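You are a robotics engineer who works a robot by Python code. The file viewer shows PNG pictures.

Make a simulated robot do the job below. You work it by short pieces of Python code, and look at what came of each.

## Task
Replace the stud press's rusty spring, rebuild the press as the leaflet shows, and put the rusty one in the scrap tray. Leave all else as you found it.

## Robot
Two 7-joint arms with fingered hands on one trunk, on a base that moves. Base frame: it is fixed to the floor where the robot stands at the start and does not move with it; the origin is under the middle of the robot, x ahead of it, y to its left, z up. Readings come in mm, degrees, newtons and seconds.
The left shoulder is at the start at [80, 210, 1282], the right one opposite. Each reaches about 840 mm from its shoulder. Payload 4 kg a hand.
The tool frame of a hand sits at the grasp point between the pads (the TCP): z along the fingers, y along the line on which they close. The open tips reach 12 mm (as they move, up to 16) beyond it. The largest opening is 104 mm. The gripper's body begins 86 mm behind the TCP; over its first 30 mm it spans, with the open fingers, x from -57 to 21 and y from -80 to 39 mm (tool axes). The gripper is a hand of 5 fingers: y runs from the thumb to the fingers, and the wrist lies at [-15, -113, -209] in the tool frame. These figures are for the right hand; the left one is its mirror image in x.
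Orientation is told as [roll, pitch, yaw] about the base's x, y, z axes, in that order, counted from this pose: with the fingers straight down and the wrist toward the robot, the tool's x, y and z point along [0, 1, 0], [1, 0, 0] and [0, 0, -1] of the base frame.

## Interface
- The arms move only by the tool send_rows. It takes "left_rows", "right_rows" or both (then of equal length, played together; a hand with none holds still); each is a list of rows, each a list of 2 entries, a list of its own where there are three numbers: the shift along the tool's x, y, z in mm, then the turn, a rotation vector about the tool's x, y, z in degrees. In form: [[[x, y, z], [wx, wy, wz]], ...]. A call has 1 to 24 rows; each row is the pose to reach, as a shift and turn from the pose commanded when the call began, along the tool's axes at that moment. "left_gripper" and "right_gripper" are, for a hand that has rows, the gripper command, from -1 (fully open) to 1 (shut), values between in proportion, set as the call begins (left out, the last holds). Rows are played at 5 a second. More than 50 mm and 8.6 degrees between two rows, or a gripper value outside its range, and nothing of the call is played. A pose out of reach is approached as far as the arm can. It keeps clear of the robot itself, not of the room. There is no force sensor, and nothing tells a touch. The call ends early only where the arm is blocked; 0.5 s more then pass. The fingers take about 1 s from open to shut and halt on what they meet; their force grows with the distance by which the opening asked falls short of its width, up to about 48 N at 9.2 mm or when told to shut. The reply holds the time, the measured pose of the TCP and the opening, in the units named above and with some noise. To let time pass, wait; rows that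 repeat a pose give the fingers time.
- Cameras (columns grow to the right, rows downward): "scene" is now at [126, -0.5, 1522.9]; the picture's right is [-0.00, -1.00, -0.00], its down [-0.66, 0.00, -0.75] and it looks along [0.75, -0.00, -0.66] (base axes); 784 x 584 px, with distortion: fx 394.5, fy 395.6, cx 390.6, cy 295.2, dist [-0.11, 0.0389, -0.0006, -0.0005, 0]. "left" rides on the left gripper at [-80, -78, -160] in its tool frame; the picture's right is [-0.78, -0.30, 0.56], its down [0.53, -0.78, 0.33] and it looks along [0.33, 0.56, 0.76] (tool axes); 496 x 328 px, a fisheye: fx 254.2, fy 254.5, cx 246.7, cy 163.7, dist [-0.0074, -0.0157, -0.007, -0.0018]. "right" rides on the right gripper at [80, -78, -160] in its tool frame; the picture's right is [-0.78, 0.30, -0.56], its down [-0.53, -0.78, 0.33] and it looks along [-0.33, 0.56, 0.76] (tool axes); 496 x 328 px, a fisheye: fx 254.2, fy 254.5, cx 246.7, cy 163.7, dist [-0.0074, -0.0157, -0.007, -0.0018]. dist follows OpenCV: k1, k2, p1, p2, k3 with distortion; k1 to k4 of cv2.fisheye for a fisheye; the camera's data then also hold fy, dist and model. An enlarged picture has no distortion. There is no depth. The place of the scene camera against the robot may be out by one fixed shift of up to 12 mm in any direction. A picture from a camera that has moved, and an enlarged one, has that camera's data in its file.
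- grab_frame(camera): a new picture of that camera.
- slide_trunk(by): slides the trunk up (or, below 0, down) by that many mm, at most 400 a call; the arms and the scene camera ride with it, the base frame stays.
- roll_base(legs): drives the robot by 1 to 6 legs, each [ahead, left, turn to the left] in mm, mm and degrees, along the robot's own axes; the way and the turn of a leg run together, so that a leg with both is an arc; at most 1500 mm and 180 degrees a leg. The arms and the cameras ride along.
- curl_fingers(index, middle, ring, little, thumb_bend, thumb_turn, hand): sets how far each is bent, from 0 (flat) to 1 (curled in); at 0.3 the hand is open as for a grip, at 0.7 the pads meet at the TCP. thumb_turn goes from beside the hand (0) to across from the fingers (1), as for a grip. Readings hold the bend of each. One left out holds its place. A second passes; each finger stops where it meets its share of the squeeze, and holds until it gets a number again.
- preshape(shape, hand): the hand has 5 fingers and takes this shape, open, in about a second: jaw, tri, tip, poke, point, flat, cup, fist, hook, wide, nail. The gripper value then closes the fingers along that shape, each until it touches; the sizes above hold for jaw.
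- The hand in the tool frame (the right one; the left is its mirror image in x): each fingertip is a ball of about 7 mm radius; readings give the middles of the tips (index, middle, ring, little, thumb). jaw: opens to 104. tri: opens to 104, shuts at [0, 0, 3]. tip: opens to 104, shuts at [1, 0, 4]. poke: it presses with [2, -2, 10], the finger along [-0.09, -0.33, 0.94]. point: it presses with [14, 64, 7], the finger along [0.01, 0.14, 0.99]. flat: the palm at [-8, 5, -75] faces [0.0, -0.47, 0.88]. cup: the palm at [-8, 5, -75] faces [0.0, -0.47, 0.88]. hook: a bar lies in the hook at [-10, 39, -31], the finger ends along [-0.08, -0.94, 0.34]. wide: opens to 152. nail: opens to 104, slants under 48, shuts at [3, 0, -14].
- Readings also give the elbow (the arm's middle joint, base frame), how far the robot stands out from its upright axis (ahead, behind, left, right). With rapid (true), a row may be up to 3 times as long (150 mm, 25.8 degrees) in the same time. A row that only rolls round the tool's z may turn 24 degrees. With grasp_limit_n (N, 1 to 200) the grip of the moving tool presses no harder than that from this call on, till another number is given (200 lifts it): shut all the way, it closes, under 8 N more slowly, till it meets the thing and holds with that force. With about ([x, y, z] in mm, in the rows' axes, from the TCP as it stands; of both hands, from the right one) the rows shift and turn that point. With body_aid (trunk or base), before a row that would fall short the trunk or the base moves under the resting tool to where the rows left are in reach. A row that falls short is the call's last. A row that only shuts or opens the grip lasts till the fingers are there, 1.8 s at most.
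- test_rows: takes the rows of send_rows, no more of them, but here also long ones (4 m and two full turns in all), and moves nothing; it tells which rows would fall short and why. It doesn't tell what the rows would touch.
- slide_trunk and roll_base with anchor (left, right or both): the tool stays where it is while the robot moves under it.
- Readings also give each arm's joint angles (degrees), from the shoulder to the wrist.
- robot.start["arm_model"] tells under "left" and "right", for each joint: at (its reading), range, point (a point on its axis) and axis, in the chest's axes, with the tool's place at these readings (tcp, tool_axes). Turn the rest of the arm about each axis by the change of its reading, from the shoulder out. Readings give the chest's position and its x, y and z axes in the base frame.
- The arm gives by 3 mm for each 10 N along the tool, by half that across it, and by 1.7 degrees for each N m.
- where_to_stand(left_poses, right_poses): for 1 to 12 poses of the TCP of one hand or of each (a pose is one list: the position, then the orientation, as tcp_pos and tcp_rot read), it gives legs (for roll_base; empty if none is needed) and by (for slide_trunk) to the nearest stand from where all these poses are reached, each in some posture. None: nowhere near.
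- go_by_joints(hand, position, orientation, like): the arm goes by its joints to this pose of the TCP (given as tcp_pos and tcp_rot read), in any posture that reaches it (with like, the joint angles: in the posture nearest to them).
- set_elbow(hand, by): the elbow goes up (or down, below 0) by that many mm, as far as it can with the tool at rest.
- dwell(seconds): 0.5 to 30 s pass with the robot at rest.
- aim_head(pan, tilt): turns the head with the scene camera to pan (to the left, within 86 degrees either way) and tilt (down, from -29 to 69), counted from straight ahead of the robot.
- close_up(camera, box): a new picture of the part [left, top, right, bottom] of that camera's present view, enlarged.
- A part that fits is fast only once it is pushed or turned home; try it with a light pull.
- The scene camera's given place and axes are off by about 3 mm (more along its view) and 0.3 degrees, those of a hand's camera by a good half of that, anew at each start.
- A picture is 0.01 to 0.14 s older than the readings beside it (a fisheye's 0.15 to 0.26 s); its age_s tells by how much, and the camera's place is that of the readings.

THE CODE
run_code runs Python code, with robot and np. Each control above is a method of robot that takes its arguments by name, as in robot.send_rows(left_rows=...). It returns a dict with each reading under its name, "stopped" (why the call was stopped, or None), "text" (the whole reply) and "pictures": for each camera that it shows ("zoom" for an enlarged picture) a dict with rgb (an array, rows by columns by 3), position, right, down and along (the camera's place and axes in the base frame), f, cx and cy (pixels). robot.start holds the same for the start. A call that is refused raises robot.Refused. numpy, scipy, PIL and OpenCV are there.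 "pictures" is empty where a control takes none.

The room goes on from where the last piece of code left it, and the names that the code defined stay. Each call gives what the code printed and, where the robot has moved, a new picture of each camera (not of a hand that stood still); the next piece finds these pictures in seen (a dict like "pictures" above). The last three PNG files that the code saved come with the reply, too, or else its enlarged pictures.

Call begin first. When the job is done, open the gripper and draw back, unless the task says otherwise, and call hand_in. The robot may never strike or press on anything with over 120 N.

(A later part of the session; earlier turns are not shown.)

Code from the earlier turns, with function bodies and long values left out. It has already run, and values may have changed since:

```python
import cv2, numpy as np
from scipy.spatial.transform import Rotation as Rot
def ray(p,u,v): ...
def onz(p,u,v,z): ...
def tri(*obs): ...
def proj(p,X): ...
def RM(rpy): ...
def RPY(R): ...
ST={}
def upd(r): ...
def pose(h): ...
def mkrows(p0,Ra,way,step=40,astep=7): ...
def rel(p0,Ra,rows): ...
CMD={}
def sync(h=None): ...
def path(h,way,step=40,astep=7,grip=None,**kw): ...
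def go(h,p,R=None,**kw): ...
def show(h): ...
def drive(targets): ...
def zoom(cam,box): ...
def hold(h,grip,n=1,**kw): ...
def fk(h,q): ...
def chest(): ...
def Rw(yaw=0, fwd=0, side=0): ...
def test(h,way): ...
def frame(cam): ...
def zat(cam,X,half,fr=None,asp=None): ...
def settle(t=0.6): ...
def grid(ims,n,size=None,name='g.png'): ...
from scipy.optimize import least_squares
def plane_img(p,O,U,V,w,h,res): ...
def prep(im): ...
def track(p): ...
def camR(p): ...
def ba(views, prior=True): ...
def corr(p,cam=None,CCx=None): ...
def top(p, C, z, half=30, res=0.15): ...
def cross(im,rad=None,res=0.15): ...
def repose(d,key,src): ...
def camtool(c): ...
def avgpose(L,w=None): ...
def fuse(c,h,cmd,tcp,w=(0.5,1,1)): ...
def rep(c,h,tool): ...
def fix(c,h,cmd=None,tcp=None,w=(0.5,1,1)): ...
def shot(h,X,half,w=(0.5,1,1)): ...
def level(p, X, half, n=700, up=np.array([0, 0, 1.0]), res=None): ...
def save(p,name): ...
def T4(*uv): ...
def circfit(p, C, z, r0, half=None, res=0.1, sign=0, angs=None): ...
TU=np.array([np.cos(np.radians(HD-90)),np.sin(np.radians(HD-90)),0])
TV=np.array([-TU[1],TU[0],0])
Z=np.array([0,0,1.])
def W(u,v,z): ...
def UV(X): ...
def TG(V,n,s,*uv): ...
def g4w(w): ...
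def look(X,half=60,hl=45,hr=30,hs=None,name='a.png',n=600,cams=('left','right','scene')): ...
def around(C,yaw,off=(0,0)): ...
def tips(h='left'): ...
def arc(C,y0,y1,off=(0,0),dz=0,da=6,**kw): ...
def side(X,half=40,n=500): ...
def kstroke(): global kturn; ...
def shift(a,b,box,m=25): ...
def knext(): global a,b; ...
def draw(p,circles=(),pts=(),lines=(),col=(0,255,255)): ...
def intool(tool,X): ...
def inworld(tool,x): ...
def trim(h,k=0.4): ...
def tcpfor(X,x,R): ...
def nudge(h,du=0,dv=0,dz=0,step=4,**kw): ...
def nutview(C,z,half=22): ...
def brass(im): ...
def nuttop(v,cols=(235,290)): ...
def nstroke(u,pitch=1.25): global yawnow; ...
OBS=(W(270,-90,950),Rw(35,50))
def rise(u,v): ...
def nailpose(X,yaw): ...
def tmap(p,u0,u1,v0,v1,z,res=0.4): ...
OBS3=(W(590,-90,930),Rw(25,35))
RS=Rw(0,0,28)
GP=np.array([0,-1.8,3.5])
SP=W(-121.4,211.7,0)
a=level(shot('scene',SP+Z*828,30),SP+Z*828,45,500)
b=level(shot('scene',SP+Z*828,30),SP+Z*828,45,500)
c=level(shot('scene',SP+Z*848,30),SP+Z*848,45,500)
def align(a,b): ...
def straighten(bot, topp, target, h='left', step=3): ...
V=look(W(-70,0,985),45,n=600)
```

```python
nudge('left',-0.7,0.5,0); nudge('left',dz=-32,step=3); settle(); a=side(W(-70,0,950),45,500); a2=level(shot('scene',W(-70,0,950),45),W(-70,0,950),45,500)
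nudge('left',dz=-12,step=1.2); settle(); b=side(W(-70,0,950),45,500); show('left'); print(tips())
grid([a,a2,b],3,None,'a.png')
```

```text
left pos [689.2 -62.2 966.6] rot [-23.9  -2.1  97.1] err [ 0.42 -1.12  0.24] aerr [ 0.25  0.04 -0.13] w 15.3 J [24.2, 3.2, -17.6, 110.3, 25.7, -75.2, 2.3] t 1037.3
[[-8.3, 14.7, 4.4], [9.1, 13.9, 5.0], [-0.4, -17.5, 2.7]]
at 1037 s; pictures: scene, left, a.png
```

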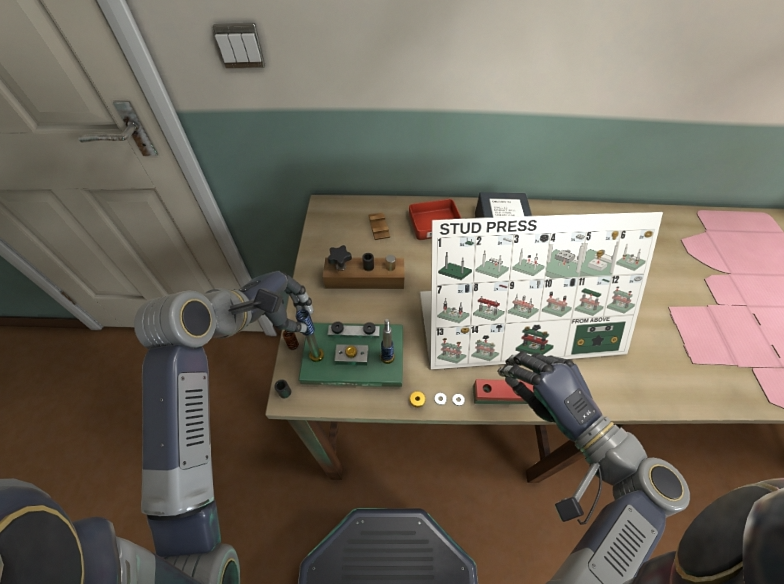

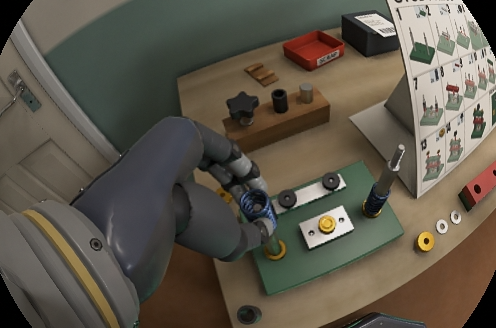

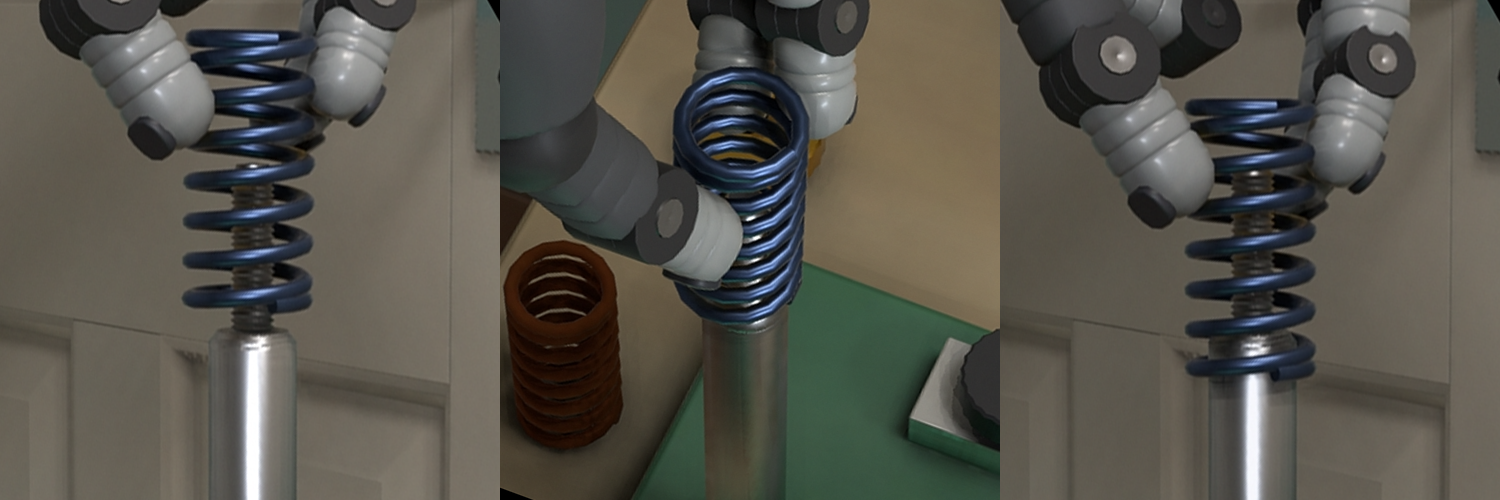

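```python
nudge('left',0.1,0.5,0); nudge('left',dz=-45,step=2.5); settle(); show('left'); a=side(W(-70,0,905),65,500)
nudge('left',dz=-45,step=2.5); settle(); show('left'); b=side(W(-70,0,865),45,500); print(tips())
grid([a,b,level(shot('left',W(-70,0,930),90),W(-70,0,930),60,500)],3,None,'a.png')
```

```text
left pos [690.6 -59.1 921.8] rot [-23.9  -2.1  97.2] err [1.78 1.47 0.44] aerr [ 0.25  0.04 -0.03] w 16.1 J [24.2, -0.3, -17.0, 104.2, 26.6, -67.1, -2.9] t 1042.2
left pos [688.7 -60.3 877.3] rot [-23.9  -2.1  97.2] err [-0.12  0.27  0.94] aerr [ 0.25  0.04 -0.03] w 16.2 J [24.3, -2.4, -16.4, 97.3, 28.5, -59.5, -8.3] t 1046.7
[[-8.3, 14.7, 4.4], [8.5, 14.3, 3.6], [-0.4, -17.5, 2.7]]
at 1047 s; pictures: scene, left, a.png
```

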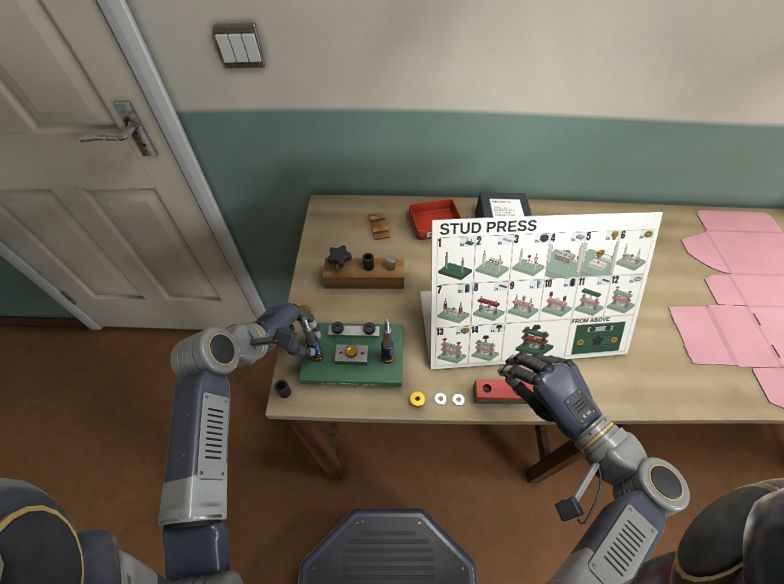

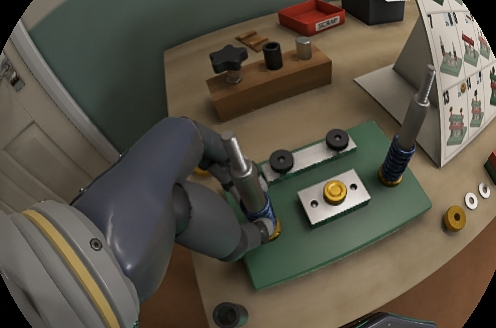

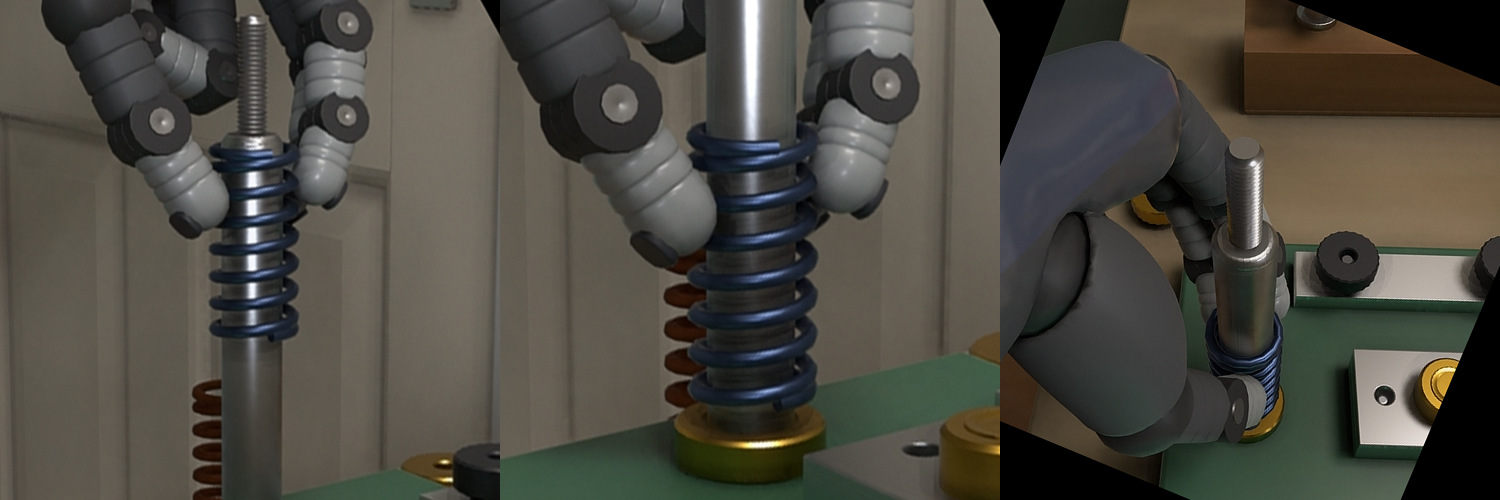

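```python
nudge('left',dz=-5.5,step=1.3); settle(); hold('left',g4w(40),4); settle(); a=side(W(-70,0,860),45,500)
nudge('left',dz=135,step=10); settle(); b=side(W(0,0,880),100,500)
go('right',*OBS3); settle(); trim('right')
RB=Rw(-1.4)
path('left',[(W(-50,-65,1010),Rw(0)),(W(327.5,-65.6,1010),RB),(W(327.5,-65.6,870),None)],step=30,grip=g4w(52)); settle(); trim('left')
go('left',W(327.5,-65.6,850),step=10); settle(); trim('left')
def barholes(p,u,v,z,r1=6.4,r2=8.6,d=70.2):
    c1=circfit(p,W(u,v,0),z,r1); c2=circfit(p,W(u+d,v,0),z,r2)
    A,B=UV([*c1[:2],z]),UV([*c2[:2],z]); print('holes',A,c1[2].round(2),B,c2[2].round(2),'d',np.linalg.norm(A-B).round(2),'yaw',np.degrees(np.arctan2(*(B-A)[1::-1])).round(2),'tcp',UV(p['tool'][0]))
    return A,B
p=shot('left',W(362,-66,830),70); A,B=barholes(p,327.5,-66.4,830.5); save(tmap(p,290,430,-100,-30,830.5,0.15),'b.png')
grid([a,b],2,None,'a.png')
```

```text
holes [326.76 -65.7  830.5 ] 6.54 [397.55 -67.33 830.5 ] 8.78 d 70.81 yaw -1.32 tcp [326.53 -64.77 850.58]
at 1065 s; pictures: scene, right, left, b.png, a.png
```

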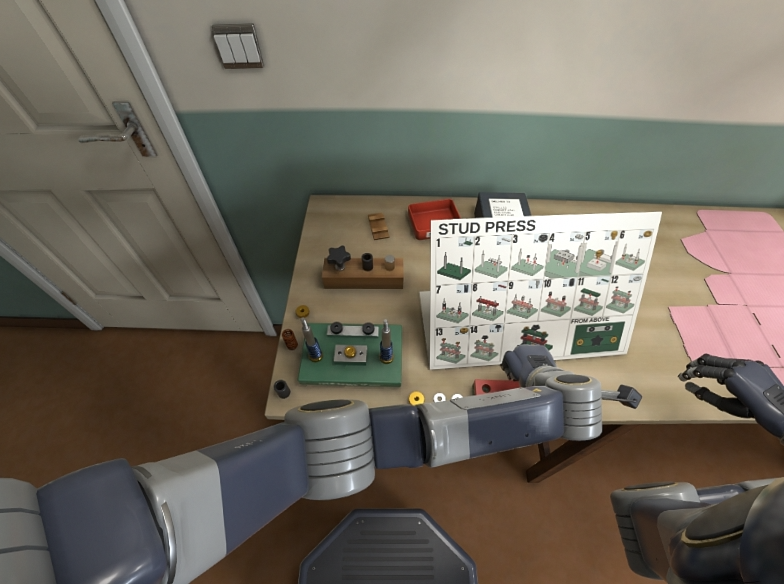

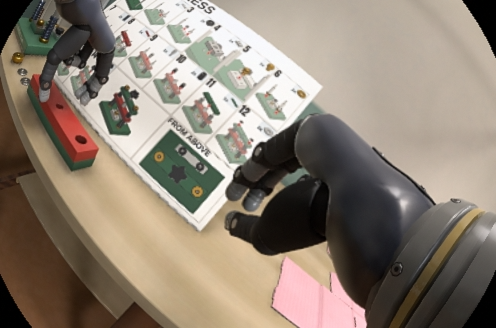

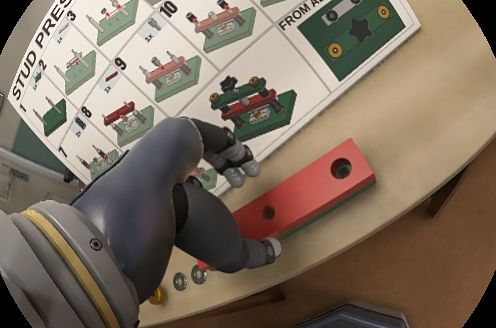

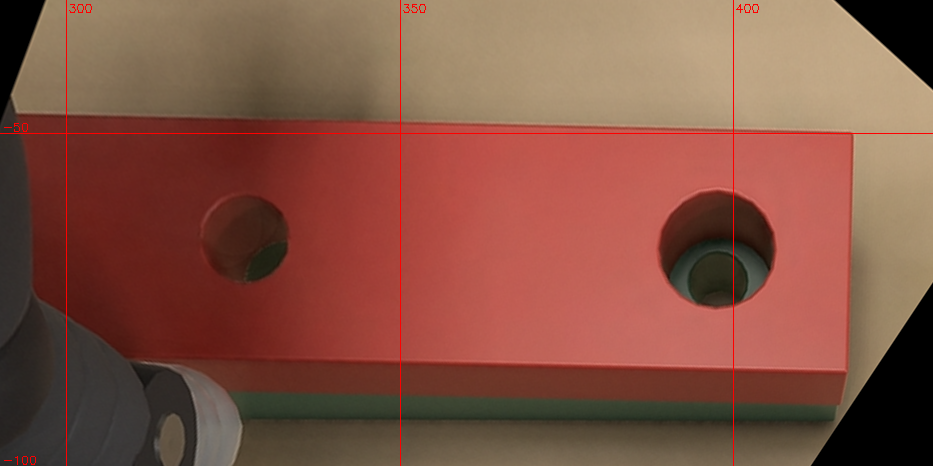

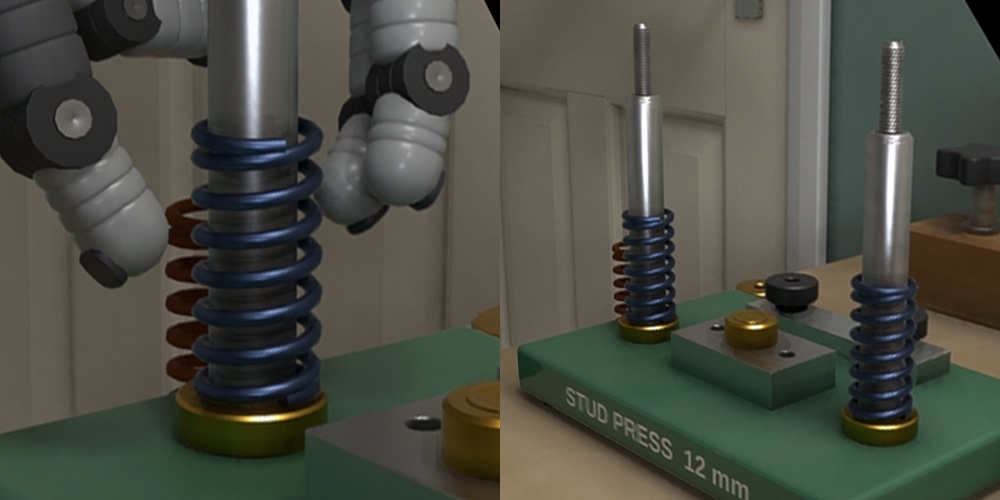

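```python
nudge('left',0.9,-1.3,0); nudge('left',dz=-20.5,step=5); settle(); show('left')
hold('left',1,5,grasp_limit_n=40); settle(); print(tips(),ST['left_grip_width'])
nudge('left',dz=15,step=2); settle(); a=side(W(328,-65,830),110,600); print(tips(),ST['left_grip_width'])
path('left',[(W(328,-65,1000),None),(W(0,-65,1000),Rw(0)),(W(0,0,1000),None)],step=20)
go('right',*OBS); settle(); trim('right'); trim('left')
go('left',W(0,0,988),step=3); settle(); show('left'); print(tips())
pl=shot('left',W(35,0,990),75); A,B=barholes(pl,0,0,990)
b=side(W(0,0,965),100,900)
save(a,'b.png'); save(b,'a.png')
```

```text
left pos [1096.1  -77.3  830.3] rot [ 0.1 -0.3 96.1] err [ 1.25 -0.69  0.54] aerr [0.19 0.07 0.06] w 50.1 J [-52.6, 46.1, -42.1, 37.1, -8.7, -70.3, 86.3] t 1067.9
[[-5.9, 21.4, 4.1], [8.8, 21.3, 4.1], [-2.4, -21.5, 2.7]] 23.6
[[-11.2, 21.4, 3.7], [9.8, 22.3, 3.5], [5.0, -22.4, 3.0]] 21.9
left pos [762.4 -52.  988.1] rot [-0.2 -0.1 97. ] err [1.3 0.3 0.1] aerr [ 0.07 -0.1  -0.18] w 22.3 J [5.8, 16.4, -35.5, 109.7, -8.0, -90.1, 27.6] t 1086.1
[[-7.7, 20.0, 4.1], [9.7, 21.3, 3.7], [1.0, -23.4, 3.4]]
holes [  0.6  -0.6 990. ] 6.39 [ 69.92  -0.71 990.  ] 8.45 d 69.32 yaw -0.09 tcp [  0.56   0.86 987.54]
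at 1086 s; pictures: scene, right, left, b.png, a.png
```

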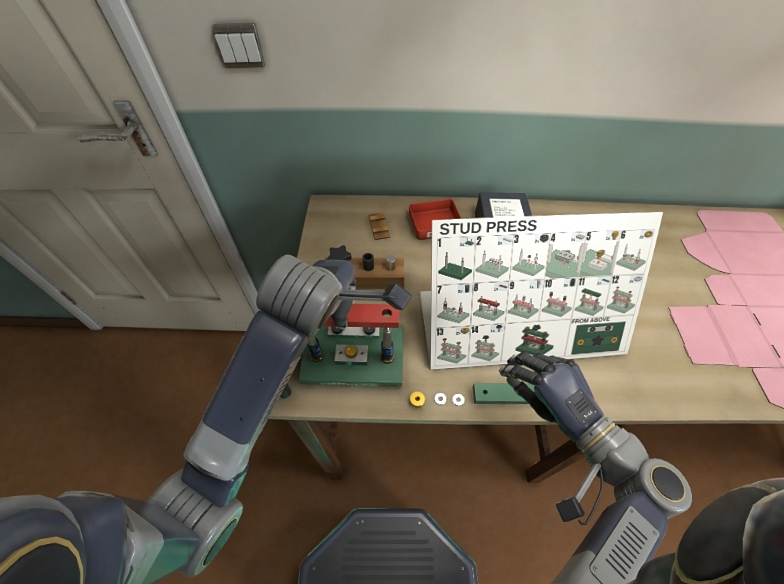

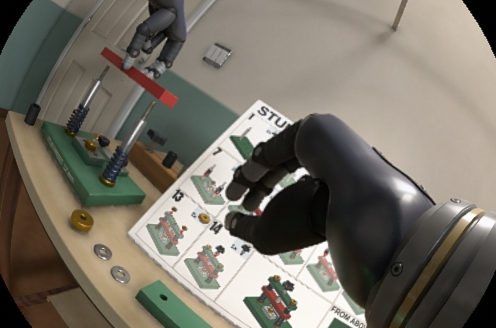

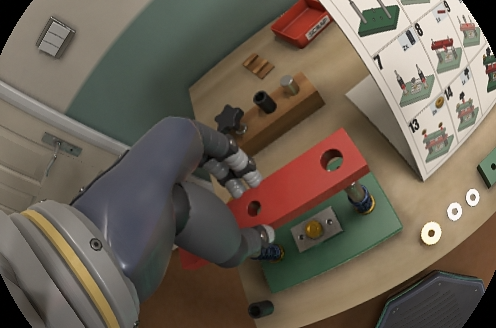

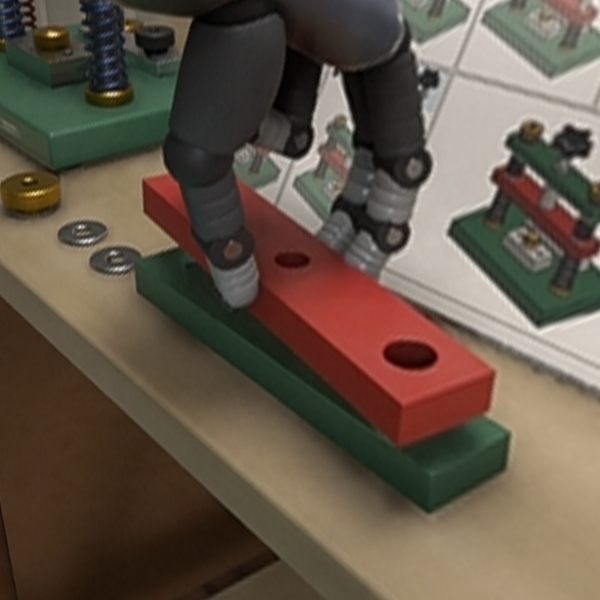

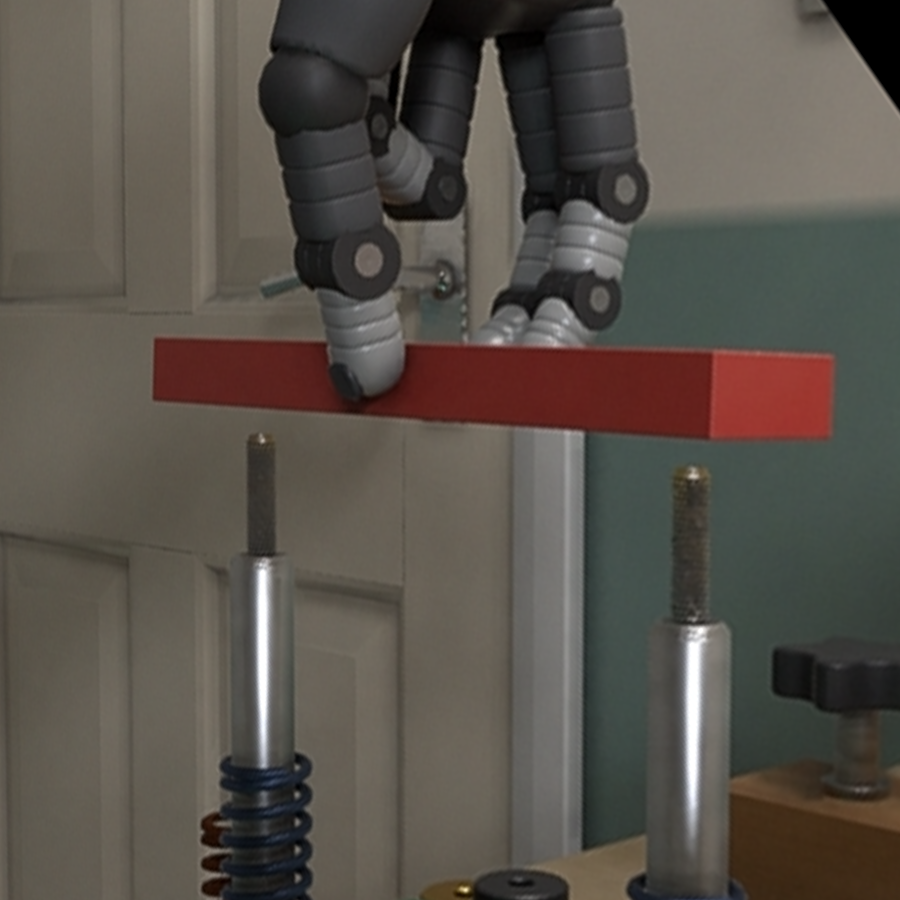

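```python
def barfit(obs,x0):
    # obs: (pic, local point, (u,v)); local origin: middle of the top face
    def T(x,P): return x[:3]+Rot.from_rotvec(np.radians(x[3:])).apply(P)
    def res(x):
        out=[]
        for p,P,uv in obs:
            X=T(x,np.array(P,float)); Xw=W(*X); D=np.linalg.norm(Xw-p['position'])
            out.append((proj(p,Xw)[0]-uv)*D/p['f'])
        return np.concatenate(out)
    s=least_squares(res,np.r_[x0,0,0,0]); print('fit',s.x,'res',s.fun)
    print('L hole bottom',T(s.x,[-70,0,-16.]),'R hole bottom',T(s.x,[70,0,-16.]))
    return s.x
def reg(p,pairs):
    # shift a picture's camera so that known points fall on their pixels
    q=dict(p); e=[]
    for X,uv in pairs:
        D=(np.array(X)-p['position'])@p['along']; d=(proj(p,X)[0]-uv)*D/p['f']; e.append(d)
    e=np.array(e); print('reg',e.ravel()); m=e.mean(0)
    q['position']=p['position']+m[0]*p['right']+m[1]*p['down']; return q
STZ=965.6
bb=reg(b,[(W(-70,0,STZ),(260,434.5)),(W(70,0,STZ),(691,467.5))])
obs=[(bb,(-90,-18,0),(155,338)),(bb,(-90,-18,-16),(153,400)),(bb,(90,-18,0),(714,351)),(bb,(90,-18,-16),(710,439)),(bb,(90,18,0),(834,354)),(bb,(90,18,-16),(831,437)),
     (pl,(0,0,0),proj(pl,W(*A))[0]),(pl,(70,0,0),proj(pl,W(*B))[0])]
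xb=barfit(obs,[0,0,989])
settle(1.0); b2=side(W(0,0,965),100,900); print(shift(b,b2,(680,330,850,450)),shift(b,b2,(640,455,740,660)),shift(b,b2,(130,320,250,420)),tips())
```

```text
reg [ 0.51 -0.28  0.18 -0.44]
fit [  0.05   0.17 988.77  -1.67   0.42   0.15] res [-0.16 -0.21  0.06  0.25 -0.17 -0.09  0.    0.12 -0.08  0.01 -0.11  0.04
 -0.02 -0.17  0.11 -0.29]
L hole bottom [-70.07  -0.48 973.3 ] R hole bottom [ 69.93  -0.12 972.26]
(0, 0, 1.0) (0, 0, 1.0) (0, 0, 1.0) [[-7.7, 20.0, 4.1], [9.7, 21.3, 3.7], [1.0, -23.4, 3.4]]
at 1087 s; pictures: scene, 1372_zoom.png
```

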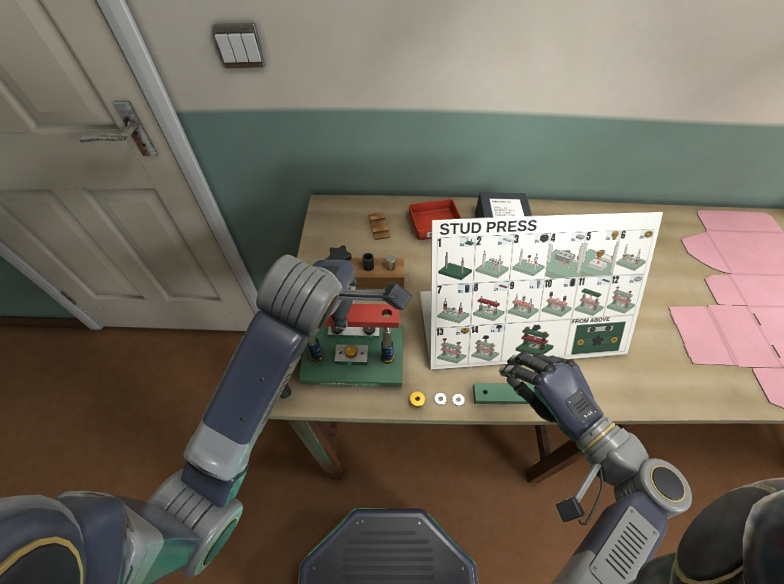

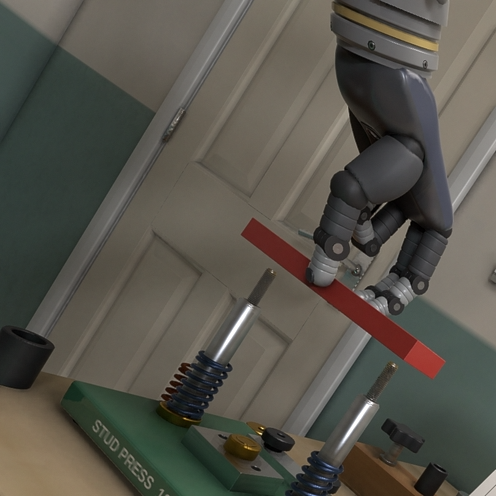

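```python
TR=np.array([TU,TV,Z]).T
def barcorrect(x,ztop):
    Q=TR@Rot.from_rotvec(np.radians(x[3:])).inv().as_matrix()@TR.T; p,R=CMD['left']
    return go('left',W(0,0,ztop)+Q@(p-W(*x[:3])),Q@R,step=2,astep=1)
barcorrect(xb,986); nudge('left',dz=-30,step=2.5); settle(); show('left')
a=side(W(0,0,935),100,800); pl=shot('left',W(35,0,956),75); barholes(pl,0,0,956)
nudge('left',dz=-12,step=1); settle(); show('left'); print(tips()); b=side(W(0,0,935),100,800)
grid([a,b],2,None,'a.png')
```

```text
left pos [762.5 -52.4 956. ] rot [-0.4 -1.6 97. ] err [1.42 0.05 0.77] aerr [-0.12  0.1  -0.04] w 20.9 J [7.0, 10.4, -35.9, 107.4, -11.4, -81.2, 27.3] t 1091.3
holes [  2.3   -1.42 956.  ] 6.46 [ 72.18  -2.16 956.  ] 8.7 d 69.88 yaw -0.61 tcp [  0.74  -0.36 955.32]
left pos [761.1 -50.7 951.1] rot [-0.5 -2.  97.3] err [0.02 1.75 7.87] aerr [0.29 0.05 0.26] w 21.1 J [7.2, 9.8, -35.7, 106.6, -11.8, -79.6, 27.4] t 1094.7
[[-10.4, 21.5, 3.5], [4.4, 19.2, 4.0], [-4.5, -23.7, 3.1]]
at 1095 s; pictures: scene, left, a.png
```

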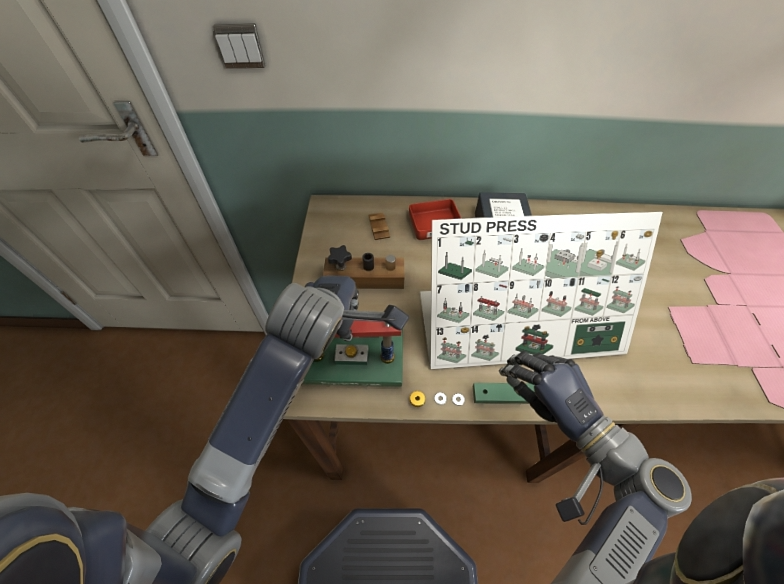

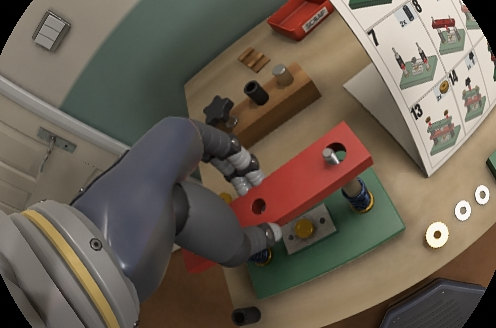

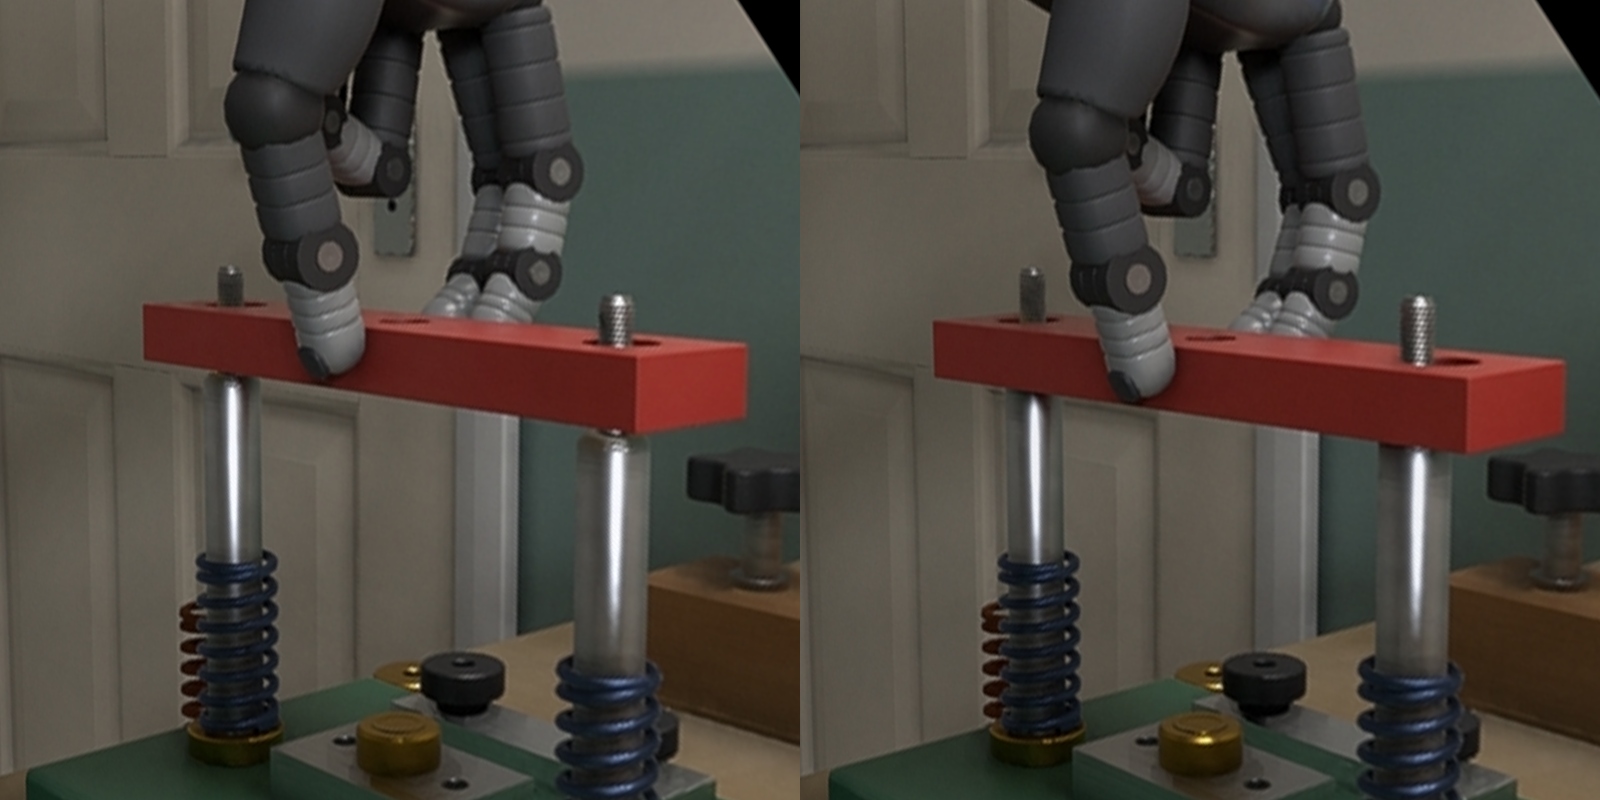

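```python
nudge('left',dz=13,step=2); hold('left',1,4,grasp_limit_n=25); settle(1.0); show('left'); print(tips())
b=side(W(0,0,940),100,900); pl=shot('left',W(35,0,957),75)
save(b,'a.png'); save(tmap(pl,-30,100,-35,35,956,0.12),'b.png')
```

```text
left pos [762.8 -52.7 957.1] rot [-0.4 -1.6 97. ] err [ 1.72 -0.25  0.87] aerr [-0.12  0.1  -0.04] w 23.6 J [6.8, 10.6, -35.7, 107.5, -11.3, -81.5, 27.3] t 1098.4
[[-10.8, 20.7, 4.0], [8.5, 20.8, 4.6], [0.8, -25.0, 2.8]]
at 1098 s; pictures: scene, left, a.png, b.png
```

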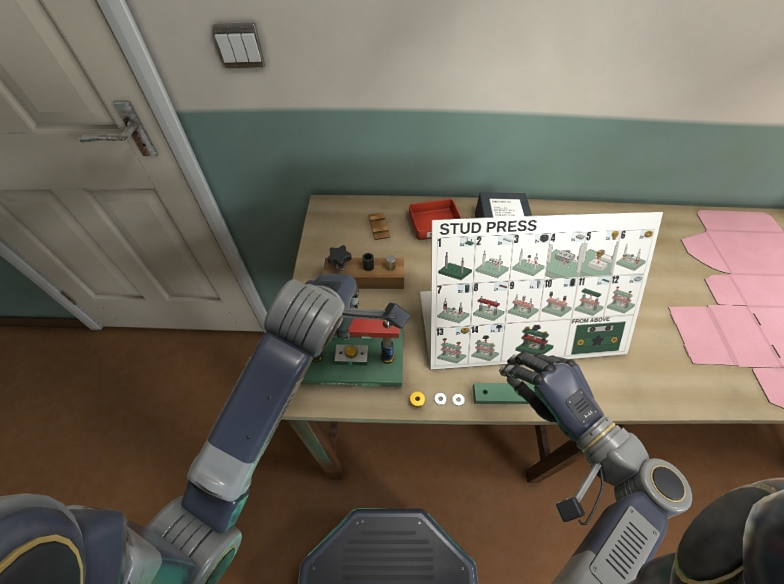

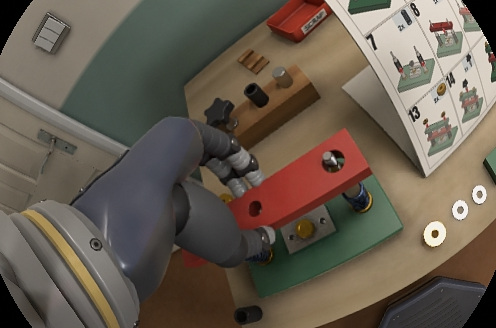

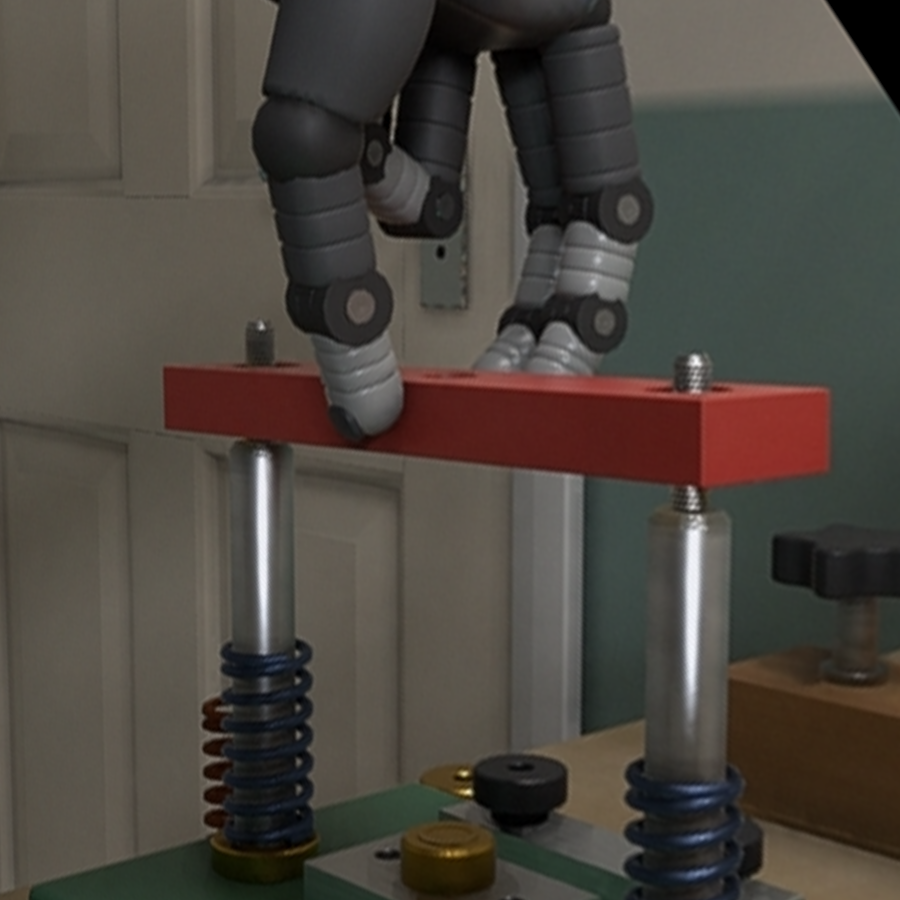

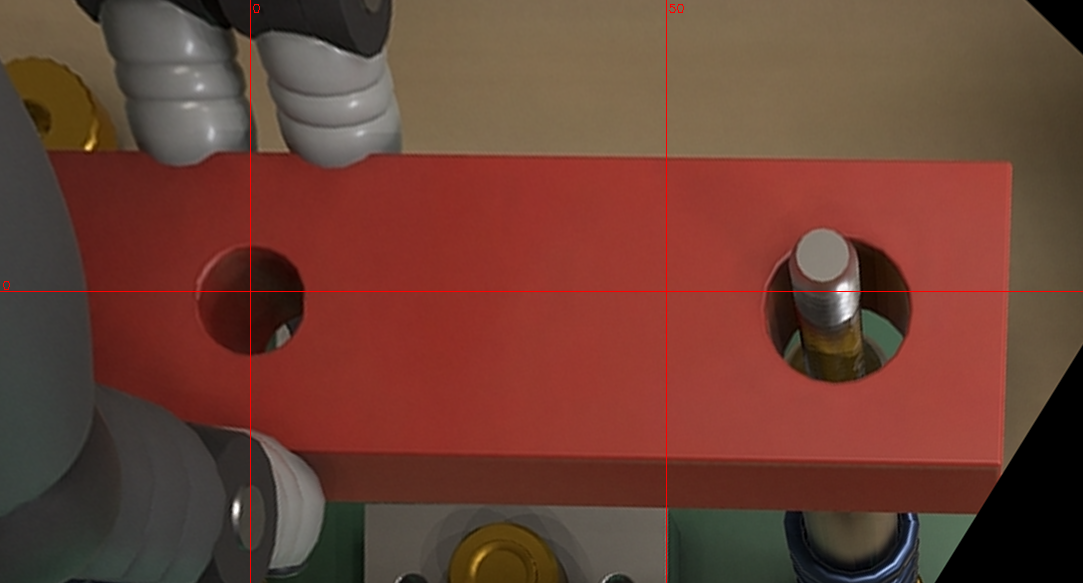

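```python
def mp(x,y,z,u0=-30,v1=35,res=0.12): return W(u0+x*res,v1-y*res,z)
def fitnow(b,pl,cs,st,stl,zt,r2=8.6):
    bb=reg(b,[(W(-70,0,STZ),st[0]),(W(70,0,STZ),st[1])])
    pp=reg(pl,[(W(70,0,STZ),proj(pl,mp(*stl,zt))[0])]) if stl else pl
    A,B=barholes(pp,0,-1,zt,r2=r2)
    Ps=[(-90,-18,0),(-90,-18,-16),(90,-18,0),(90,-18,-16),(90,18,0),(90,18,-16)]
    obs=[(bb,P,c) for P,c in zip(Ps,cs)]+[(pp,(0,0,0),proj(pp,W(*A))[0]),(pp,(70,0,0),proj(pp,W(*B))[0])]
    return barfit(obs,[0,0,zt])
xb=fitnow(b,pl,[(165,367),(165,429),(701,401),(702,487),(829,390),(829,471)],[(260,321),(692,353.5)],(823,255),956)
barcorrect(xb,955); settle(1.0); show('left'); print(tips())
b=side(W(0,0,940),100,900); pl=shot('left',W(35,0,957),75)
save(b,'a.png'); save(tmap(pl,-30,100,-35,35,955,0.12),'b.png')
```

```text
reg [ 0.13 -0.12  0.33 -0.04]
reg [ 0.14 -1.06]
holes [  0.68  -0.1  956.  ] 6.5 [ 71.17  -1.17 956.  ] 8.83 d 70.5 yaw -0.86 tcp [  0.87  -0.58 956.6 ]
fit [  1.19  -0.51 956.73  -0.65  -1.85  -1.88] res [-0.23 -0.22  0.22  0.17  0.09 -0.33 -0.1   0.3   0.13 -0.27  0.01  0.26
  0.13 -0.05 -0.16  0.18]
L hole bottom [-68.22   1.57 938.46] R hole bottom [ 71.63  -2.98 943.01]
left pos [761.7 -52.3 953.7] rot [ 1.5 -2.2 98.8] err [ 1.89 -0.17 -0.84] aerr [-0.21  0.14 -0.04] w 23.6 J [5.5, 10.9, -36.6, 106.6, -14.9, -82.3, 30.0] t 1100.3
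[[-10.8, 20.7, 4.0], [8.5, 20.8, 4.6], [-0.8, -23.8, 3.1]]
at 1100 s; pictures: scene, a.png, b.png
```

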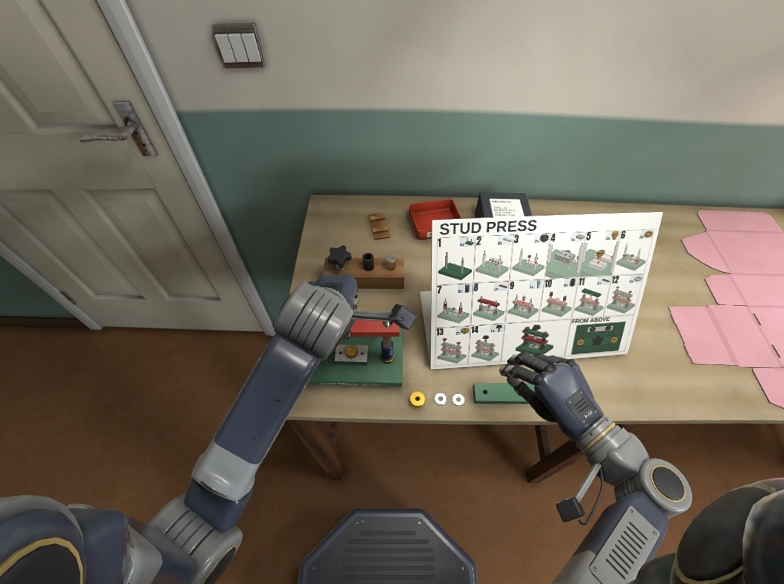

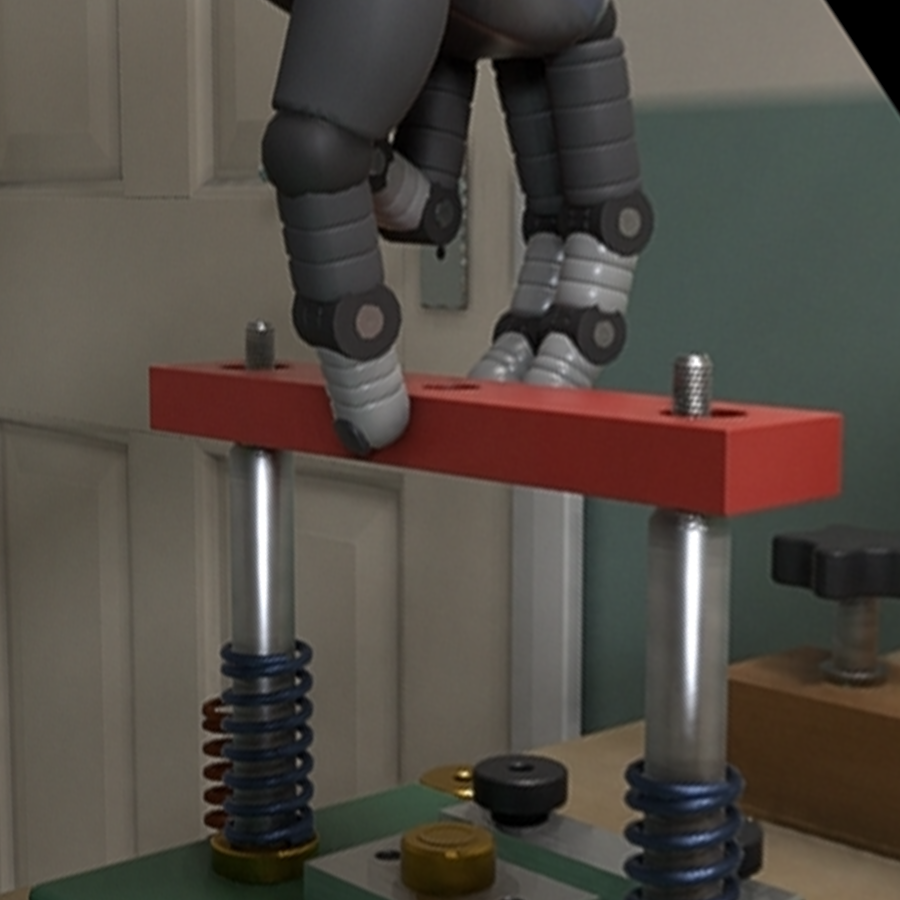

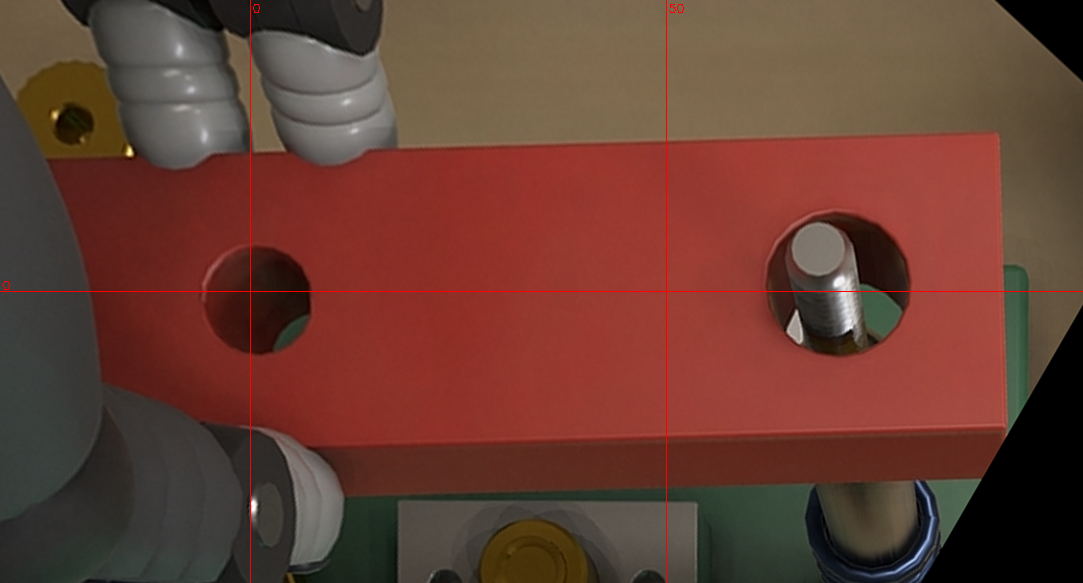

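```python
xb=fitnow(b,pl,[(150,367),(151,429),(725,430),(725,516),(841,413),(840,495)],[(260,321),(692,354)],(818,249),955)
x2=xb.copy(); x2[3:]*=0.8
barcorrect(x2,954.5); settle(1.0); show('left'); print(tips())
b=side(W(0,0,940),100,900); pl=shot('left',W(35,0,957),75)
save(b,'a.png'); save(tmap(pl,-30,100,-35,35,954.5,0.12),'b.png')
```

```text
reg [ 0.13 -0.12  0.33 -0.14]
reg [ 0.19 -1.01]
holes [  1.5   -0.15 955.  ] 6.5 [ 71.21   1.74 955.  ] 8.66 d 69.74 yaw 1.55 tcp [  0.06   0.65 953.69]
fit [  0.98   0.08 954.35   0.22   0.07   1.5 ] res [-0.01 -0.23  0.11  0.23  0.21 -0.19 -0.08  0.15  0.25 -0.    0.02 -0.01
 -0.1   0.18 -0.07  0.29]
L hole bottom [-69.02  -1.69 938.43] R hole bottom [ 70.93   1.97 938.27]
left pos [760.1 -51.4 954.4] rot [ 1.6 -2.1 97.5] err [ 1.25  0.88 -0.29] aerr [-0.15  0.3  -0.14] w 23.6 J [6.1, 10.7, -36.2, 106.9, -13.8, -81.8, 28.0] t 1102.0
[[-10.8, 20.7, 4.0], [8.5, 20.8, 4.6], [-0.8, -23.8, 3.1]]
at 1102 s; pictures: scene, a.png, b.png
```

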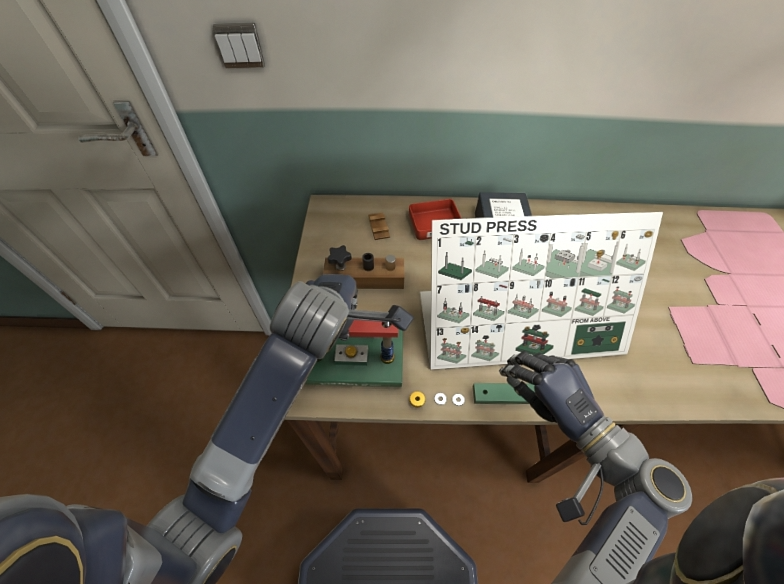

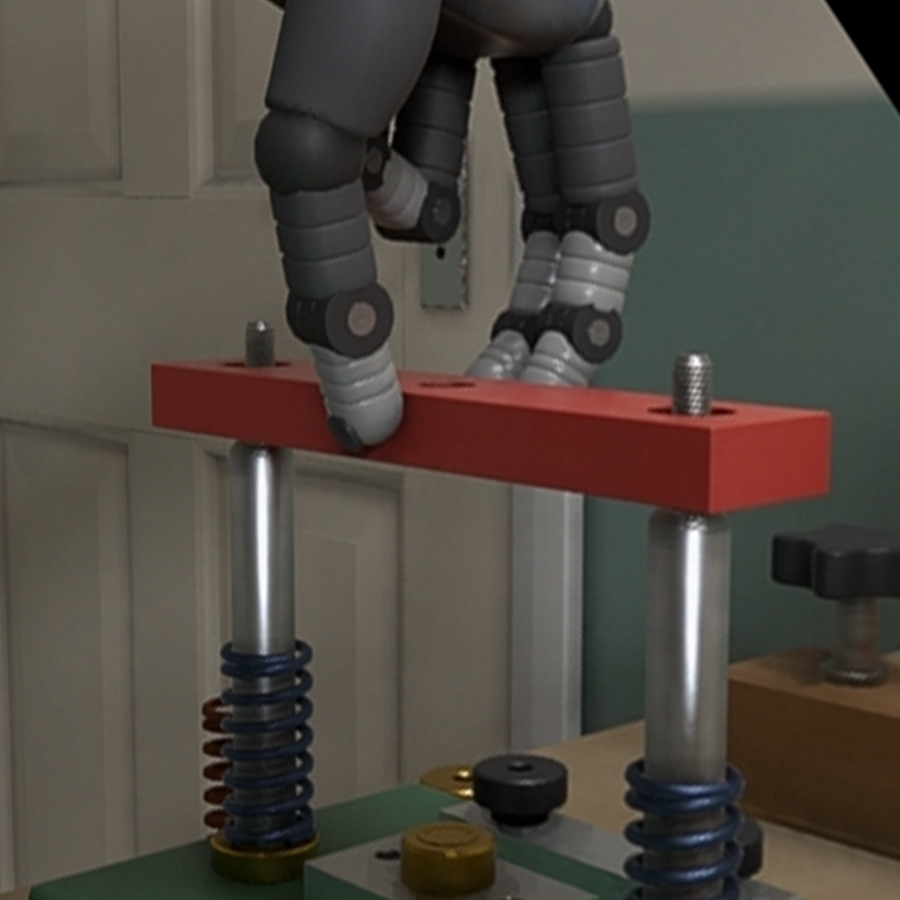

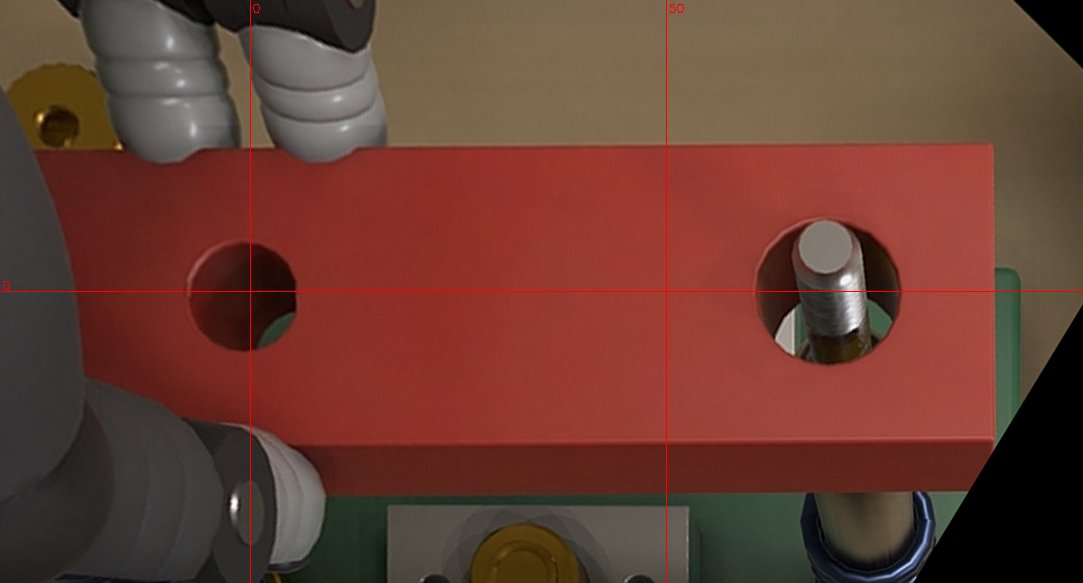

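```python
xb=fitnow(b,pl,[(152,364),(152,426),(711,429),(710,514),(831,411),(830,493)],[(260,321),(692,353.5)],(825,247),954.5)
x2=xb.copy(); x2[3:5]=0; x2[5]*=0.7; x2[:2]*=0.8
barcorrect(x2,xb[2]); settle(); z0=pose('left')[0][2]-CMD['left'][0][2]
nudge('left',dz=-7,step=0.8); settle(); show('left'); print(z0,tips())
b=side(W(0,0,940),100,900); pl=shot('left',W(35,0,950),75)
save(b,'a.png'); save(tmap(pl,-30,100,-35,35,947.5,0.12),'b.png')
```

```text
reg [ 0.13 -0.12  0.33 -0.04]
reg [-0.45 -0.75]
holes [ -1.02   0.37 954.5 ] 6.52 [ 69.39   0.87 954.5 ] 8.71 d 70.41 yaw 0.41 tcp [ -1.09   0.5  954.36]
fit [ -0.79   0.19 954.73   0.48   0.16   0.43] res [-0.19 -0.2   0.24  0.16  0.11 -0.27  0.05  0.21  0.09  0.01 -0.1  -0.
  0.1  -0.01 -0.11  0.21]
L hole bottom [-70.83  -0.2  938.92] R hole bottom [ 69.17   0.85 938.54]
left pos [761.  -51.  947.4] rot [ 1.5 -2.1 97.4] err [ 1.5   1.35 -0.29] aerr [-0.14  0.2   0.06] w 23.7 J [6.2, 9.8, -36.3, 106.2, -14.3, -80.3, 28.1] t 1105.8
-0.2899309015012932 [[-10.8, 20.7, 4.0], [8.5, 20.8, 4.6], [-0.8, -23.8, 3.1]]
at 1106 s; pictures: scene, left, a.png, b.png
```

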